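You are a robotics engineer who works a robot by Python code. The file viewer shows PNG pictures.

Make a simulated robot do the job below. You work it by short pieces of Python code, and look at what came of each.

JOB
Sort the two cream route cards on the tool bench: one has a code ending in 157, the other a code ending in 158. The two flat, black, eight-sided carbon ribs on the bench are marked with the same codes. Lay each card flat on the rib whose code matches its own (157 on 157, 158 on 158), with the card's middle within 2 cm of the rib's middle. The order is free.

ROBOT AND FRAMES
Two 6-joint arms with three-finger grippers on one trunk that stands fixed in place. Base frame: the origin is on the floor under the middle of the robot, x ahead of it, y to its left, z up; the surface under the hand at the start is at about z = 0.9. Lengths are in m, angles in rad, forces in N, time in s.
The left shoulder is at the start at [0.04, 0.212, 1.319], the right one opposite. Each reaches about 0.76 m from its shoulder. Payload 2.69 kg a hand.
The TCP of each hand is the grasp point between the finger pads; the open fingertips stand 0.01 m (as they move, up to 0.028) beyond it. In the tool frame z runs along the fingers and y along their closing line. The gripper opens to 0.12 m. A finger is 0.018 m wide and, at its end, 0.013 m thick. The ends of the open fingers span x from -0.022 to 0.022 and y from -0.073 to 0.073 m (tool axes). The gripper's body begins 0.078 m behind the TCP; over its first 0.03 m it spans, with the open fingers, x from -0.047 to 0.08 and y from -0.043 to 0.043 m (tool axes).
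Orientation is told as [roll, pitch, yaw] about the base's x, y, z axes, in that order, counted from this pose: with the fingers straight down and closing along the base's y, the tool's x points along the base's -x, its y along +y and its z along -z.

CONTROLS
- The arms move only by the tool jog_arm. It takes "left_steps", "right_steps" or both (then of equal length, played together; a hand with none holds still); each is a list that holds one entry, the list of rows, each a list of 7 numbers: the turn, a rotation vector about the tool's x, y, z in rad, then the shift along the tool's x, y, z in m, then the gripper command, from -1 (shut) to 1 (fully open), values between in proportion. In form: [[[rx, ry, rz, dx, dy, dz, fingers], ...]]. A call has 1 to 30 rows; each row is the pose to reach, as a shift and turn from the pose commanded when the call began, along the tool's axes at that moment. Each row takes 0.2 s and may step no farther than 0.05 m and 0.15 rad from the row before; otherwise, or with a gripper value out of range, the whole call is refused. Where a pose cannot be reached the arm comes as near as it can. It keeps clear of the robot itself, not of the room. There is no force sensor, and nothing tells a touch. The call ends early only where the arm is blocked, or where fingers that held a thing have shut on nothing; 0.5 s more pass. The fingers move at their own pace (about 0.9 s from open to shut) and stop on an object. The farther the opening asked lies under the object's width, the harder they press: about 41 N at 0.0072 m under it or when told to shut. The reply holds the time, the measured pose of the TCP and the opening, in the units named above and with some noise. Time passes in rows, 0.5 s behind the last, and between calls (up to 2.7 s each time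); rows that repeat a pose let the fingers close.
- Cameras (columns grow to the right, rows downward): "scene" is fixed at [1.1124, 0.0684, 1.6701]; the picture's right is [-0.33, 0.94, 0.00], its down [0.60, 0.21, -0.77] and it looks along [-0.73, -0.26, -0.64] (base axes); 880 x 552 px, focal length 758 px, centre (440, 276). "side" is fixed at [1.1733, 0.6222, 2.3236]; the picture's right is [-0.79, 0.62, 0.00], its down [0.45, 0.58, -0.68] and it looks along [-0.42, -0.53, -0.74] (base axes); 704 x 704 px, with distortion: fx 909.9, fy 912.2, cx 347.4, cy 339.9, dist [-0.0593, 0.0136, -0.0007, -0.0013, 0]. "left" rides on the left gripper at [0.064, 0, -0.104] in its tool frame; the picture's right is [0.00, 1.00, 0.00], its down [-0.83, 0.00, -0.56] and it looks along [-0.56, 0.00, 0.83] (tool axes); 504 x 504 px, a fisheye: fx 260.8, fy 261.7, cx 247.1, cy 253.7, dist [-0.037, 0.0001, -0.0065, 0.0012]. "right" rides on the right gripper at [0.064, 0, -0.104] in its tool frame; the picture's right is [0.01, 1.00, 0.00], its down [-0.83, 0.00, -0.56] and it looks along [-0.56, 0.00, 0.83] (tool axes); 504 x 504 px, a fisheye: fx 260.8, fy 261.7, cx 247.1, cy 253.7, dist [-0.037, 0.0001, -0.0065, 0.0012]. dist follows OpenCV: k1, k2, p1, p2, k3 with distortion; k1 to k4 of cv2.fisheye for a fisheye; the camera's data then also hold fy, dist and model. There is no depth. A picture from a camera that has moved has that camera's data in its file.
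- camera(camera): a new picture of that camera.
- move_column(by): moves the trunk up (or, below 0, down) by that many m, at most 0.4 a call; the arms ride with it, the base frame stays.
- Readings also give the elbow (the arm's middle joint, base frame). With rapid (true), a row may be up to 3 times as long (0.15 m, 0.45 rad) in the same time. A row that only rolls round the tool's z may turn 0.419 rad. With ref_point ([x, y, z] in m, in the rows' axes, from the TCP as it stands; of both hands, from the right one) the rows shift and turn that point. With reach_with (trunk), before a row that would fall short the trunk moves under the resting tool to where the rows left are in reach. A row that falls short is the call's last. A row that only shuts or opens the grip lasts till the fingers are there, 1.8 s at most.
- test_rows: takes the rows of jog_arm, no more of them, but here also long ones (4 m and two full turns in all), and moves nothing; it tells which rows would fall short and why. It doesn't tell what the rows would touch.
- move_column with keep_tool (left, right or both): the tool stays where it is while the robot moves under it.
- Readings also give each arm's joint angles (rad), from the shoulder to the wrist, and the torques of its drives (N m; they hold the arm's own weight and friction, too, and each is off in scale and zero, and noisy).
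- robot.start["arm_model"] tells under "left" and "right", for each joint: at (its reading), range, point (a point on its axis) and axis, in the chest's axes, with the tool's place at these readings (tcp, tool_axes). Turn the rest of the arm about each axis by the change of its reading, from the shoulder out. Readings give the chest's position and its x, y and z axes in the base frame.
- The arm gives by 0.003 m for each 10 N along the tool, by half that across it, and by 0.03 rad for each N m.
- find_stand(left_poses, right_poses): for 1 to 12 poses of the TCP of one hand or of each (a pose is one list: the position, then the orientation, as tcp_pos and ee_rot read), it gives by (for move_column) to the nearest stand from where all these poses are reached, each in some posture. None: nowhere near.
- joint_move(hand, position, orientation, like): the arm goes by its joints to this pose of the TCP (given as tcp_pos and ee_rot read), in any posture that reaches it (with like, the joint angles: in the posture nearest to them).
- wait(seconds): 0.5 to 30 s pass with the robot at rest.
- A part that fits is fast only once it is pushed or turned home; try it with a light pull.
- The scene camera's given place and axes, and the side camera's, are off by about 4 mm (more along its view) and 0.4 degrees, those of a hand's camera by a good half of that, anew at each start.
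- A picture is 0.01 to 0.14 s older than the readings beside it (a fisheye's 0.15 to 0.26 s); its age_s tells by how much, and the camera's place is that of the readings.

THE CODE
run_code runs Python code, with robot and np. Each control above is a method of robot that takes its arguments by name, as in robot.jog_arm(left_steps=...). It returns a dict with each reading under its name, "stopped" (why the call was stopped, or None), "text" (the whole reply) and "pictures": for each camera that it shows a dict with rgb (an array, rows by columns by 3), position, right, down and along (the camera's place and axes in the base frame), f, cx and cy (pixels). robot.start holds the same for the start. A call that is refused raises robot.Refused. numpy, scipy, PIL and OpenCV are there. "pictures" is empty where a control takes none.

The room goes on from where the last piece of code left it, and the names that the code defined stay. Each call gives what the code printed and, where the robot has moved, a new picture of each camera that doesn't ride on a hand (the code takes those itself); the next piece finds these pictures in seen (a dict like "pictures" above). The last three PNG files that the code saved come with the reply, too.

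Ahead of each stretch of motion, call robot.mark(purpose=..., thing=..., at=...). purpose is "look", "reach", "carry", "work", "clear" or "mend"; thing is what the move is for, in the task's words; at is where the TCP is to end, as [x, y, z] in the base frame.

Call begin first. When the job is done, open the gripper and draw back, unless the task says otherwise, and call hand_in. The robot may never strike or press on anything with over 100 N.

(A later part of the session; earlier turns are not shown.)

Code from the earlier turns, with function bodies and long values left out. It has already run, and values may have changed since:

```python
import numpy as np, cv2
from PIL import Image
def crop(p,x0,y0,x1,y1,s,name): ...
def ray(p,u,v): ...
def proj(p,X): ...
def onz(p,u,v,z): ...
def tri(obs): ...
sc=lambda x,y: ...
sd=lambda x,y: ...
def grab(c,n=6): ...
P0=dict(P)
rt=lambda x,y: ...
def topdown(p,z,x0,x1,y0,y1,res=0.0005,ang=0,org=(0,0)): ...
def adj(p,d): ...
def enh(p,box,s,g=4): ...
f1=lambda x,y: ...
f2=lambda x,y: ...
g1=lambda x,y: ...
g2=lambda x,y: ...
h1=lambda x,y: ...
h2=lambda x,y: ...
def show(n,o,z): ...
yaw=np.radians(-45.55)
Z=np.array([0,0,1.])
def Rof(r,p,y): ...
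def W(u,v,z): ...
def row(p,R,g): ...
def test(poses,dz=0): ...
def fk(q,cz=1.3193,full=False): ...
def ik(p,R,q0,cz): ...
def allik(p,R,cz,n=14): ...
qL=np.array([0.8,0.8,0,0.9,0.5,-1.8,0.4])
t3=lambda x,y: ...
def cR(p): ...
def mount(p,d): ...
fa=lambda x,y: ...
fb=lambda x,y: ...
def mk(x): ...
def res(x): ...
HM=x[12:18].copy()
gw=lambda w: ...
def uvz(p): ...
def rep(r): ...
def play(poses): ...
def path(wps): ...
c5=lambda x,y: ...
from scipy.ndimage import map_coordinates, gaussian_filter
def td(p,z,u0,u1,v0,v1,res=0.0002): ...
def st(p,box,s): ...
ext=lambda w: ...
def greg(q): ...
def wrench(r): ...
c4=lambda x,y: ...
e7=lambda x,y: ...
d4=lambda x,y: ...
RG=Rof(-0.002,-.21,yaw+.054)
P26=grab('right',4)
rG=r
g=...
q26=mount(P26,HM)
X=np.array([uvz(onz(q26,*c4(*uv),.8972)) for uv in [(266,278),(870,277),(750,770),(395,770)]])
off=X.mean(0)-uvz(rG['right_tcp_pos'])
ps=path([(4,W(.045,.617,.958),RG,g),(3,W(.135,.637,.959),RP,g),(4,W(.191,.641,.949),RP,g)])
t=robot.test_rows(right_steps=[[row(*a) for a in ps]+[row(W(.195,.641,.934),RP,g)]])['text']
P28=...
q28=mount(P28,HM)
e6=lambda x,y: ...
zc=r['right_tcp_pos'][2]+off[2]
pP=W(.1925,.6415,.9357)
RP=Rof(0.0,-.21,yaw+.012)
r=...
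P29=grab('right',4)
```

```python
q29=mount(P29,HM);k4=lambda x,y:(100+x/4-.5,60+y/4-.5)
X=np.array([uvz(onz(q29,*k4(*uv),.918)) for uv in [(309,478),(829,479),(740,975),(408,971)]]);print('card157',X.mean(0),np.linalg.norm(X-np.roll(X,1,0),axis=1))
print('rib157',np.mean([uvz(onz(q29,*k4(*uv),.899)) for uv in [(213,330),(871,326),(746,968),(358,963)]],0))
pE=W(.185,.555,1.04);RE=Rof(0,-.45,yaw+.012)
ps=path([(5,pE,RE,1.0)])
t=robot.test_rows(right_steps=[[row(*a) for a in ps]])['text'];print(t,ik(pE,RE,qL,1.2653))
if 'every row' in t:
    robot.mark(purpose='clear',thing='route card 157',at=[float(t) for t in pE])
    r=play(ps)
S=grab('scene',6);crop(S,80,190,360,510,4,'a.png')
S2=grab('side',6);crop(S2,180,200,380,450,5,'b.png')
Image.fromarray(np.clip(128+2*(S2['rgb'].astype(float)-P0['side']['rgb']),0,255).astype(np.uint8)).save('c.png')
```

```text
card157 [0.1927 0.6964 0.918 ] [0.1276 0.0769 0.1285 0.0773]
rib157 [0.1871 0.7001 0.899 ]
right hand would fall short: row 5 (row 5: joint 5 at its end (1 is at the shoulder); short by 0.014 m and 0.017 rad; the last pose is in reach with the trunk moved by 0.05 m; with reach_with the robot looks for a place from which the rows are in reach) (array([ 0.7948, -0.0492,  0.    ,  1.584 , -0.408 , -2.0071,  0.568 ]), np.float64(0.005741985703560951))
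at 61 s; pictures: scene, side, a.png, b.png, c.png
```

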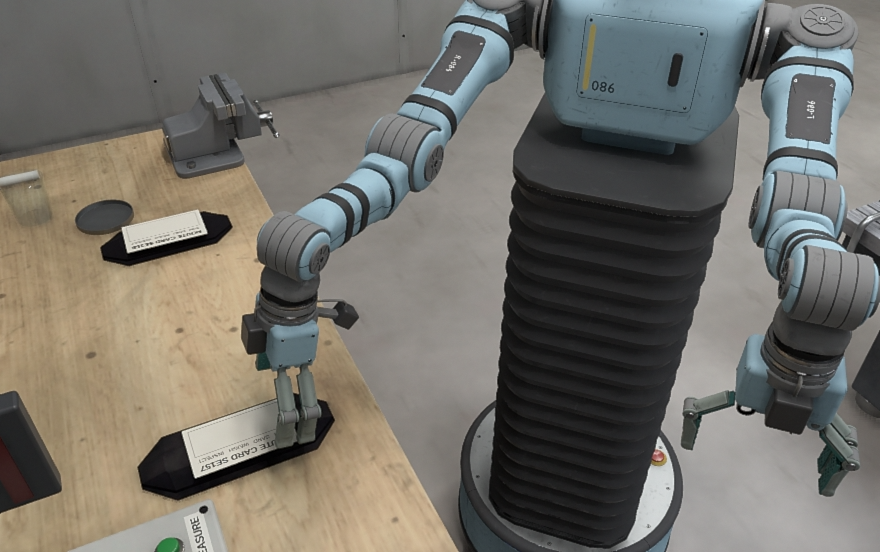

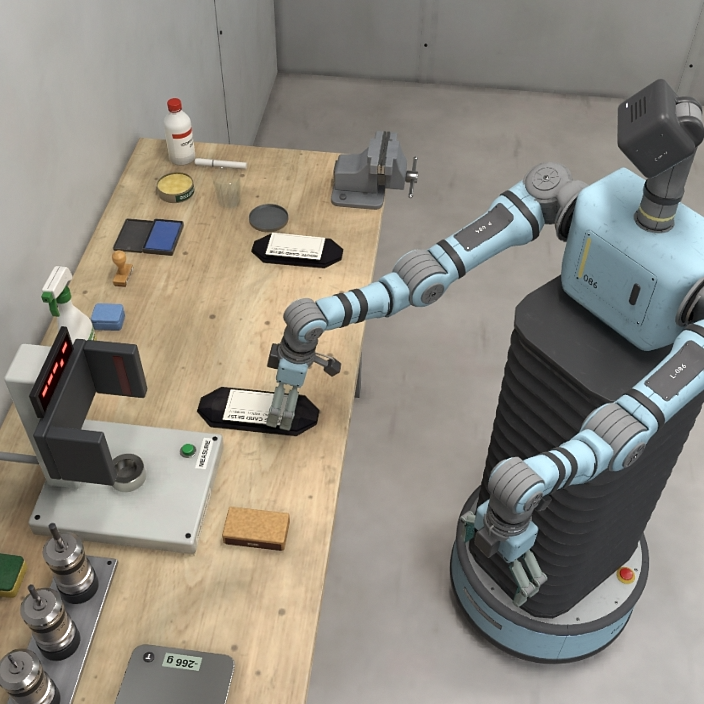

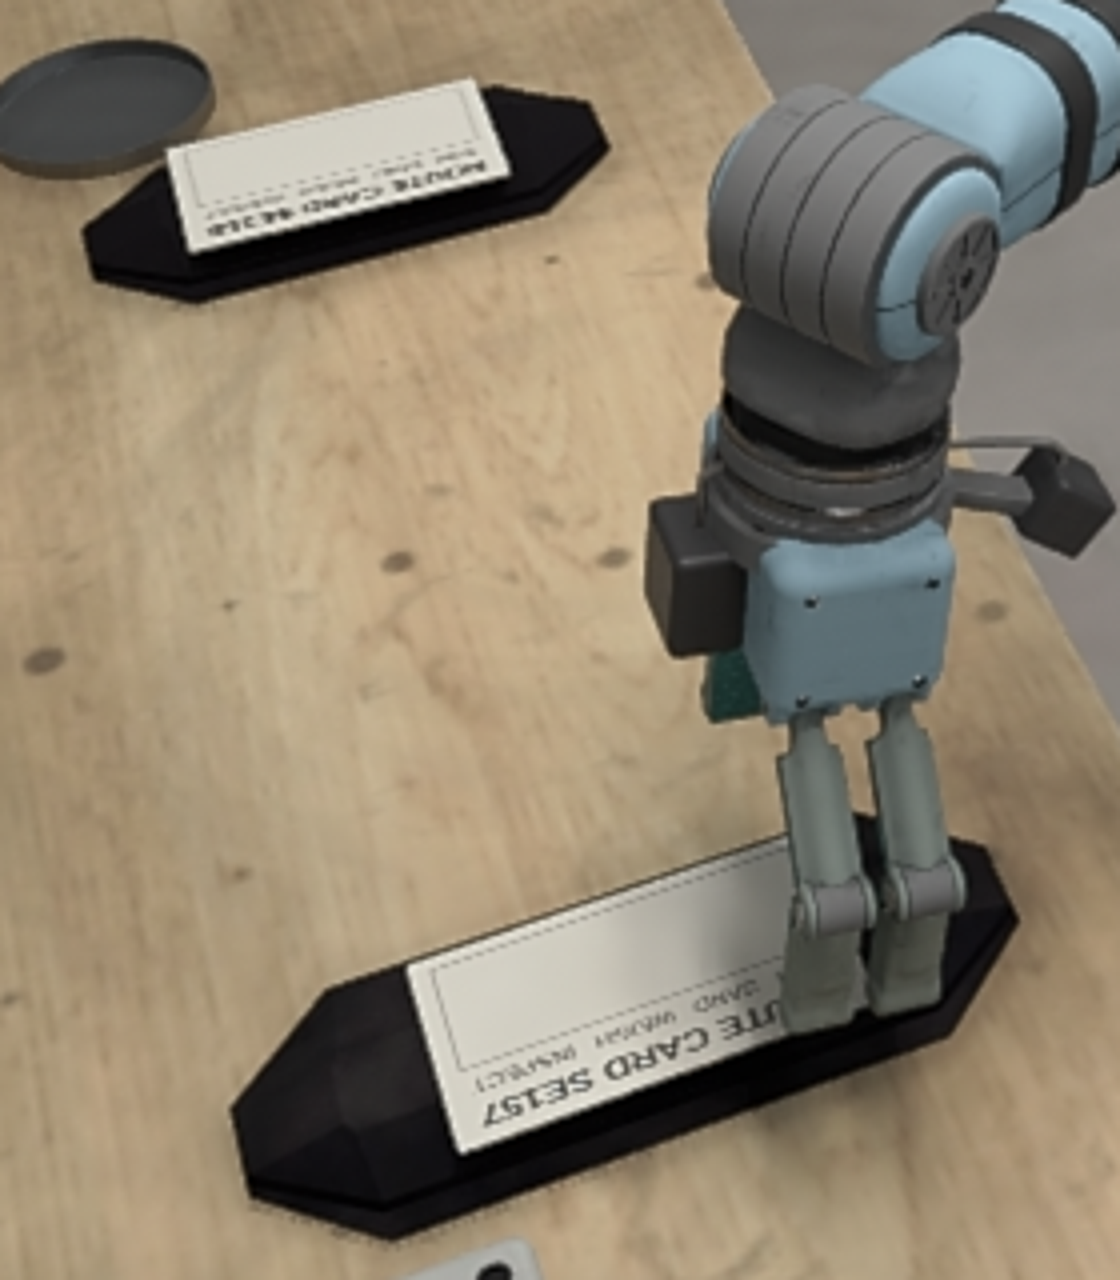

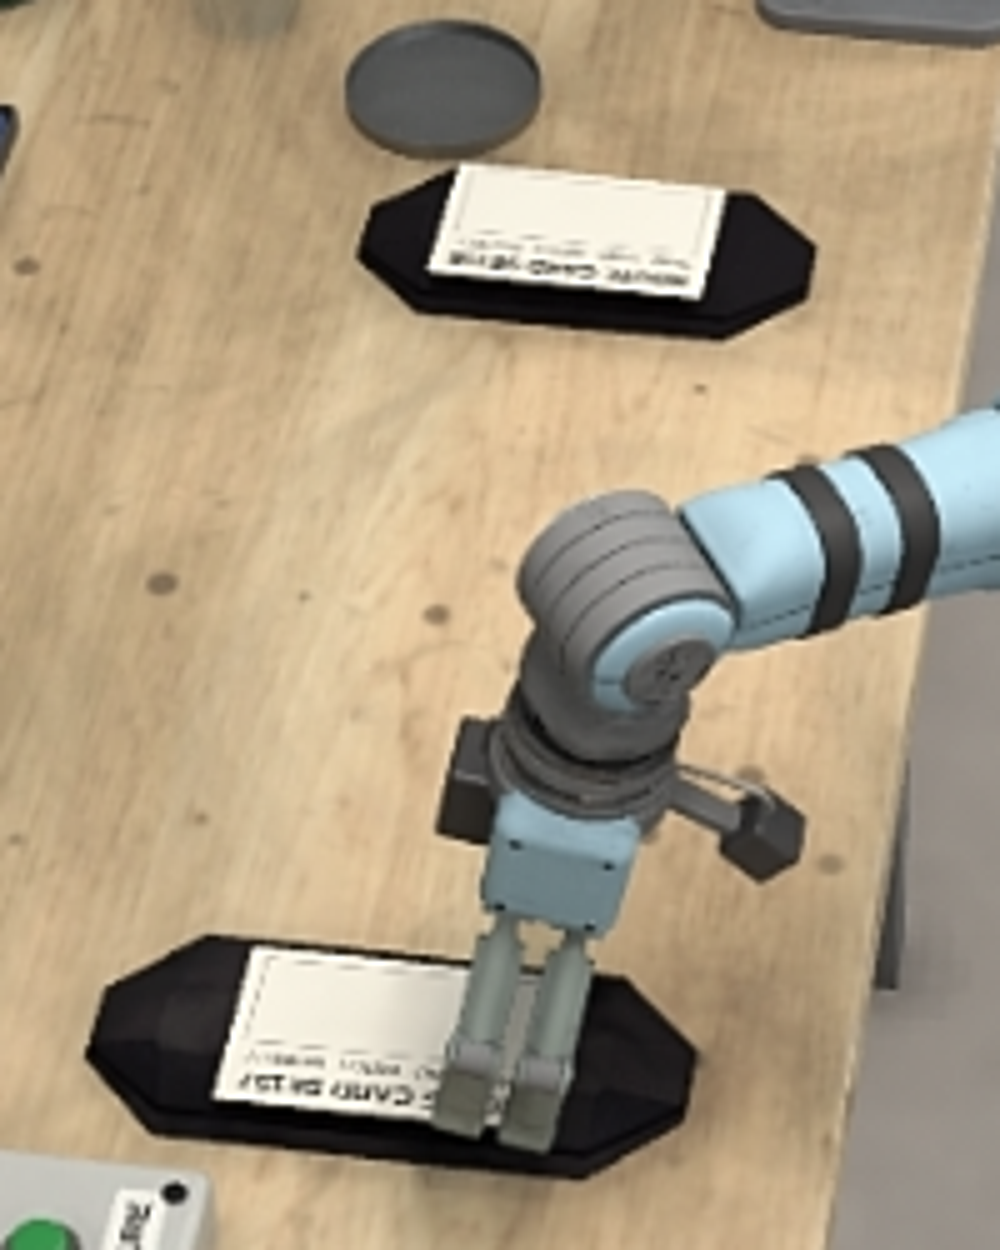

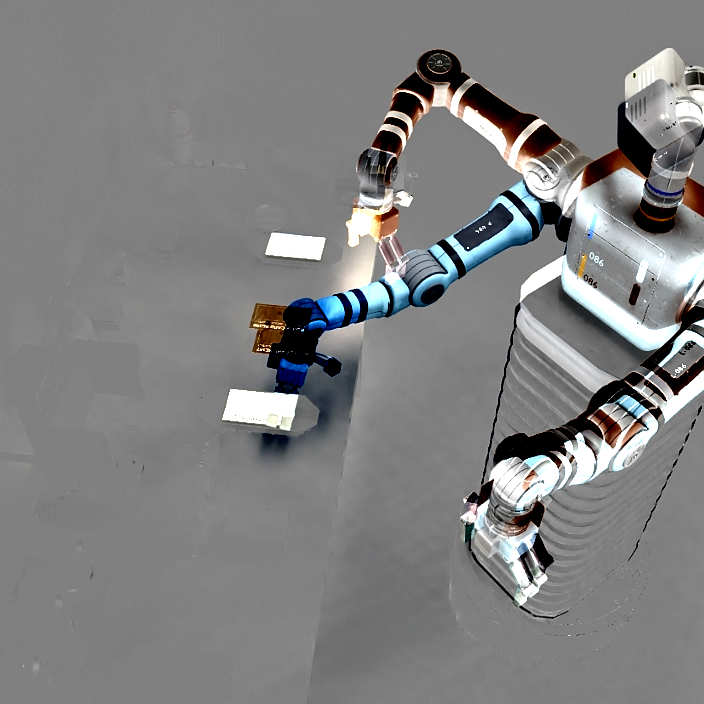

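```python
pE=W(.185,.57,1.05);RE=Rof(0,-.6,yaw+.012)
ps=path([(5,pE,RE,1.0)])
t=robot.test_rows(right_steps=[[row(*a) for a in ps]])['text'];print(t)
if 'every row' in t:
    robot.mark(purpose='clear',thing='route card 157',at=[float(t) for t in pE])
    r=play(ps)
S=grab('scene',6);crop(S,80,190,360,510,4,'a.png')
```

```text
every row is in reach
t 62.9 stopped None uvz [0.1845 0.5707 1.0506] cmd [0.185 0.57  1.05 ] rot [0.003, -0.597, -0.784] w 0.12 
 q [0.763, -0.072, 0.0, 1.648, -0.508, -1.922, 0.524] tau [13.52, 0.15, -0.28, 4.85, -0.59, 0.79, 0.06] chest 1.2653
at 63 s; pictures: scene, side, a.png
```

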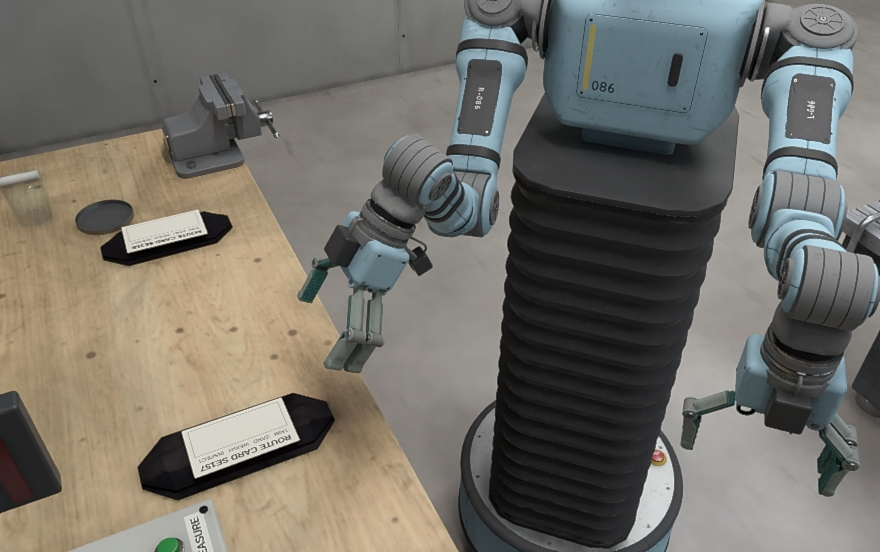

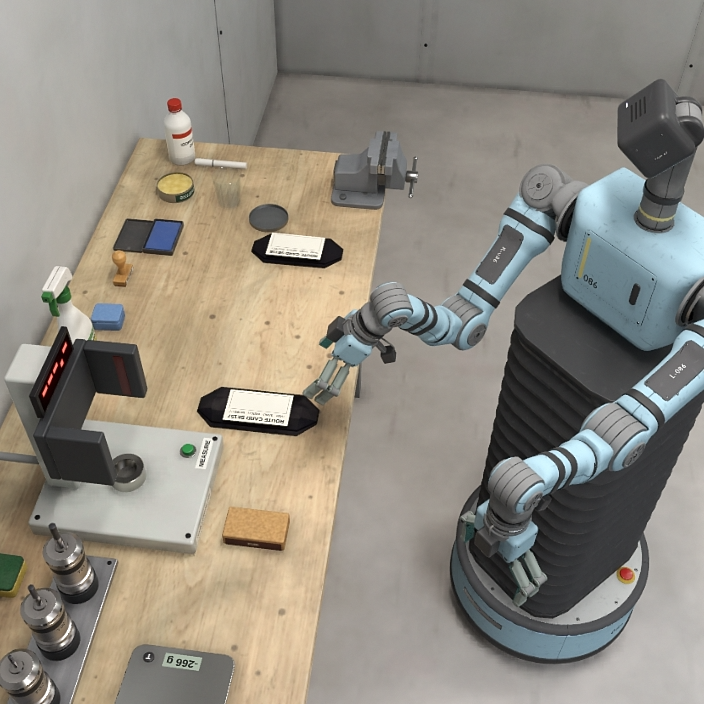

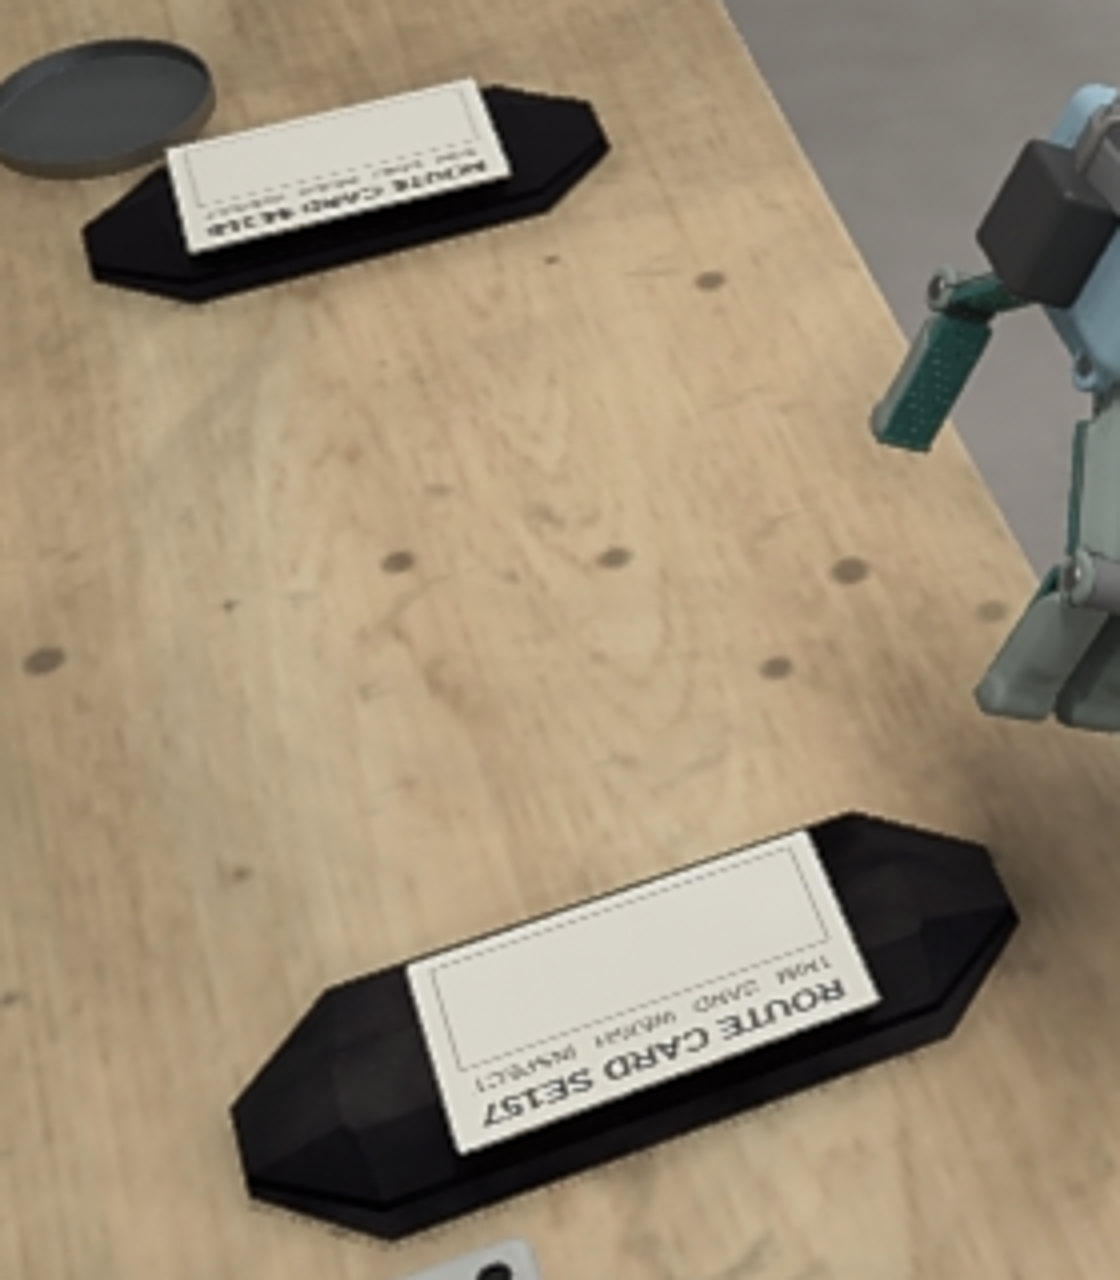

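Request:
hand_in()

```text
Handed in.
```

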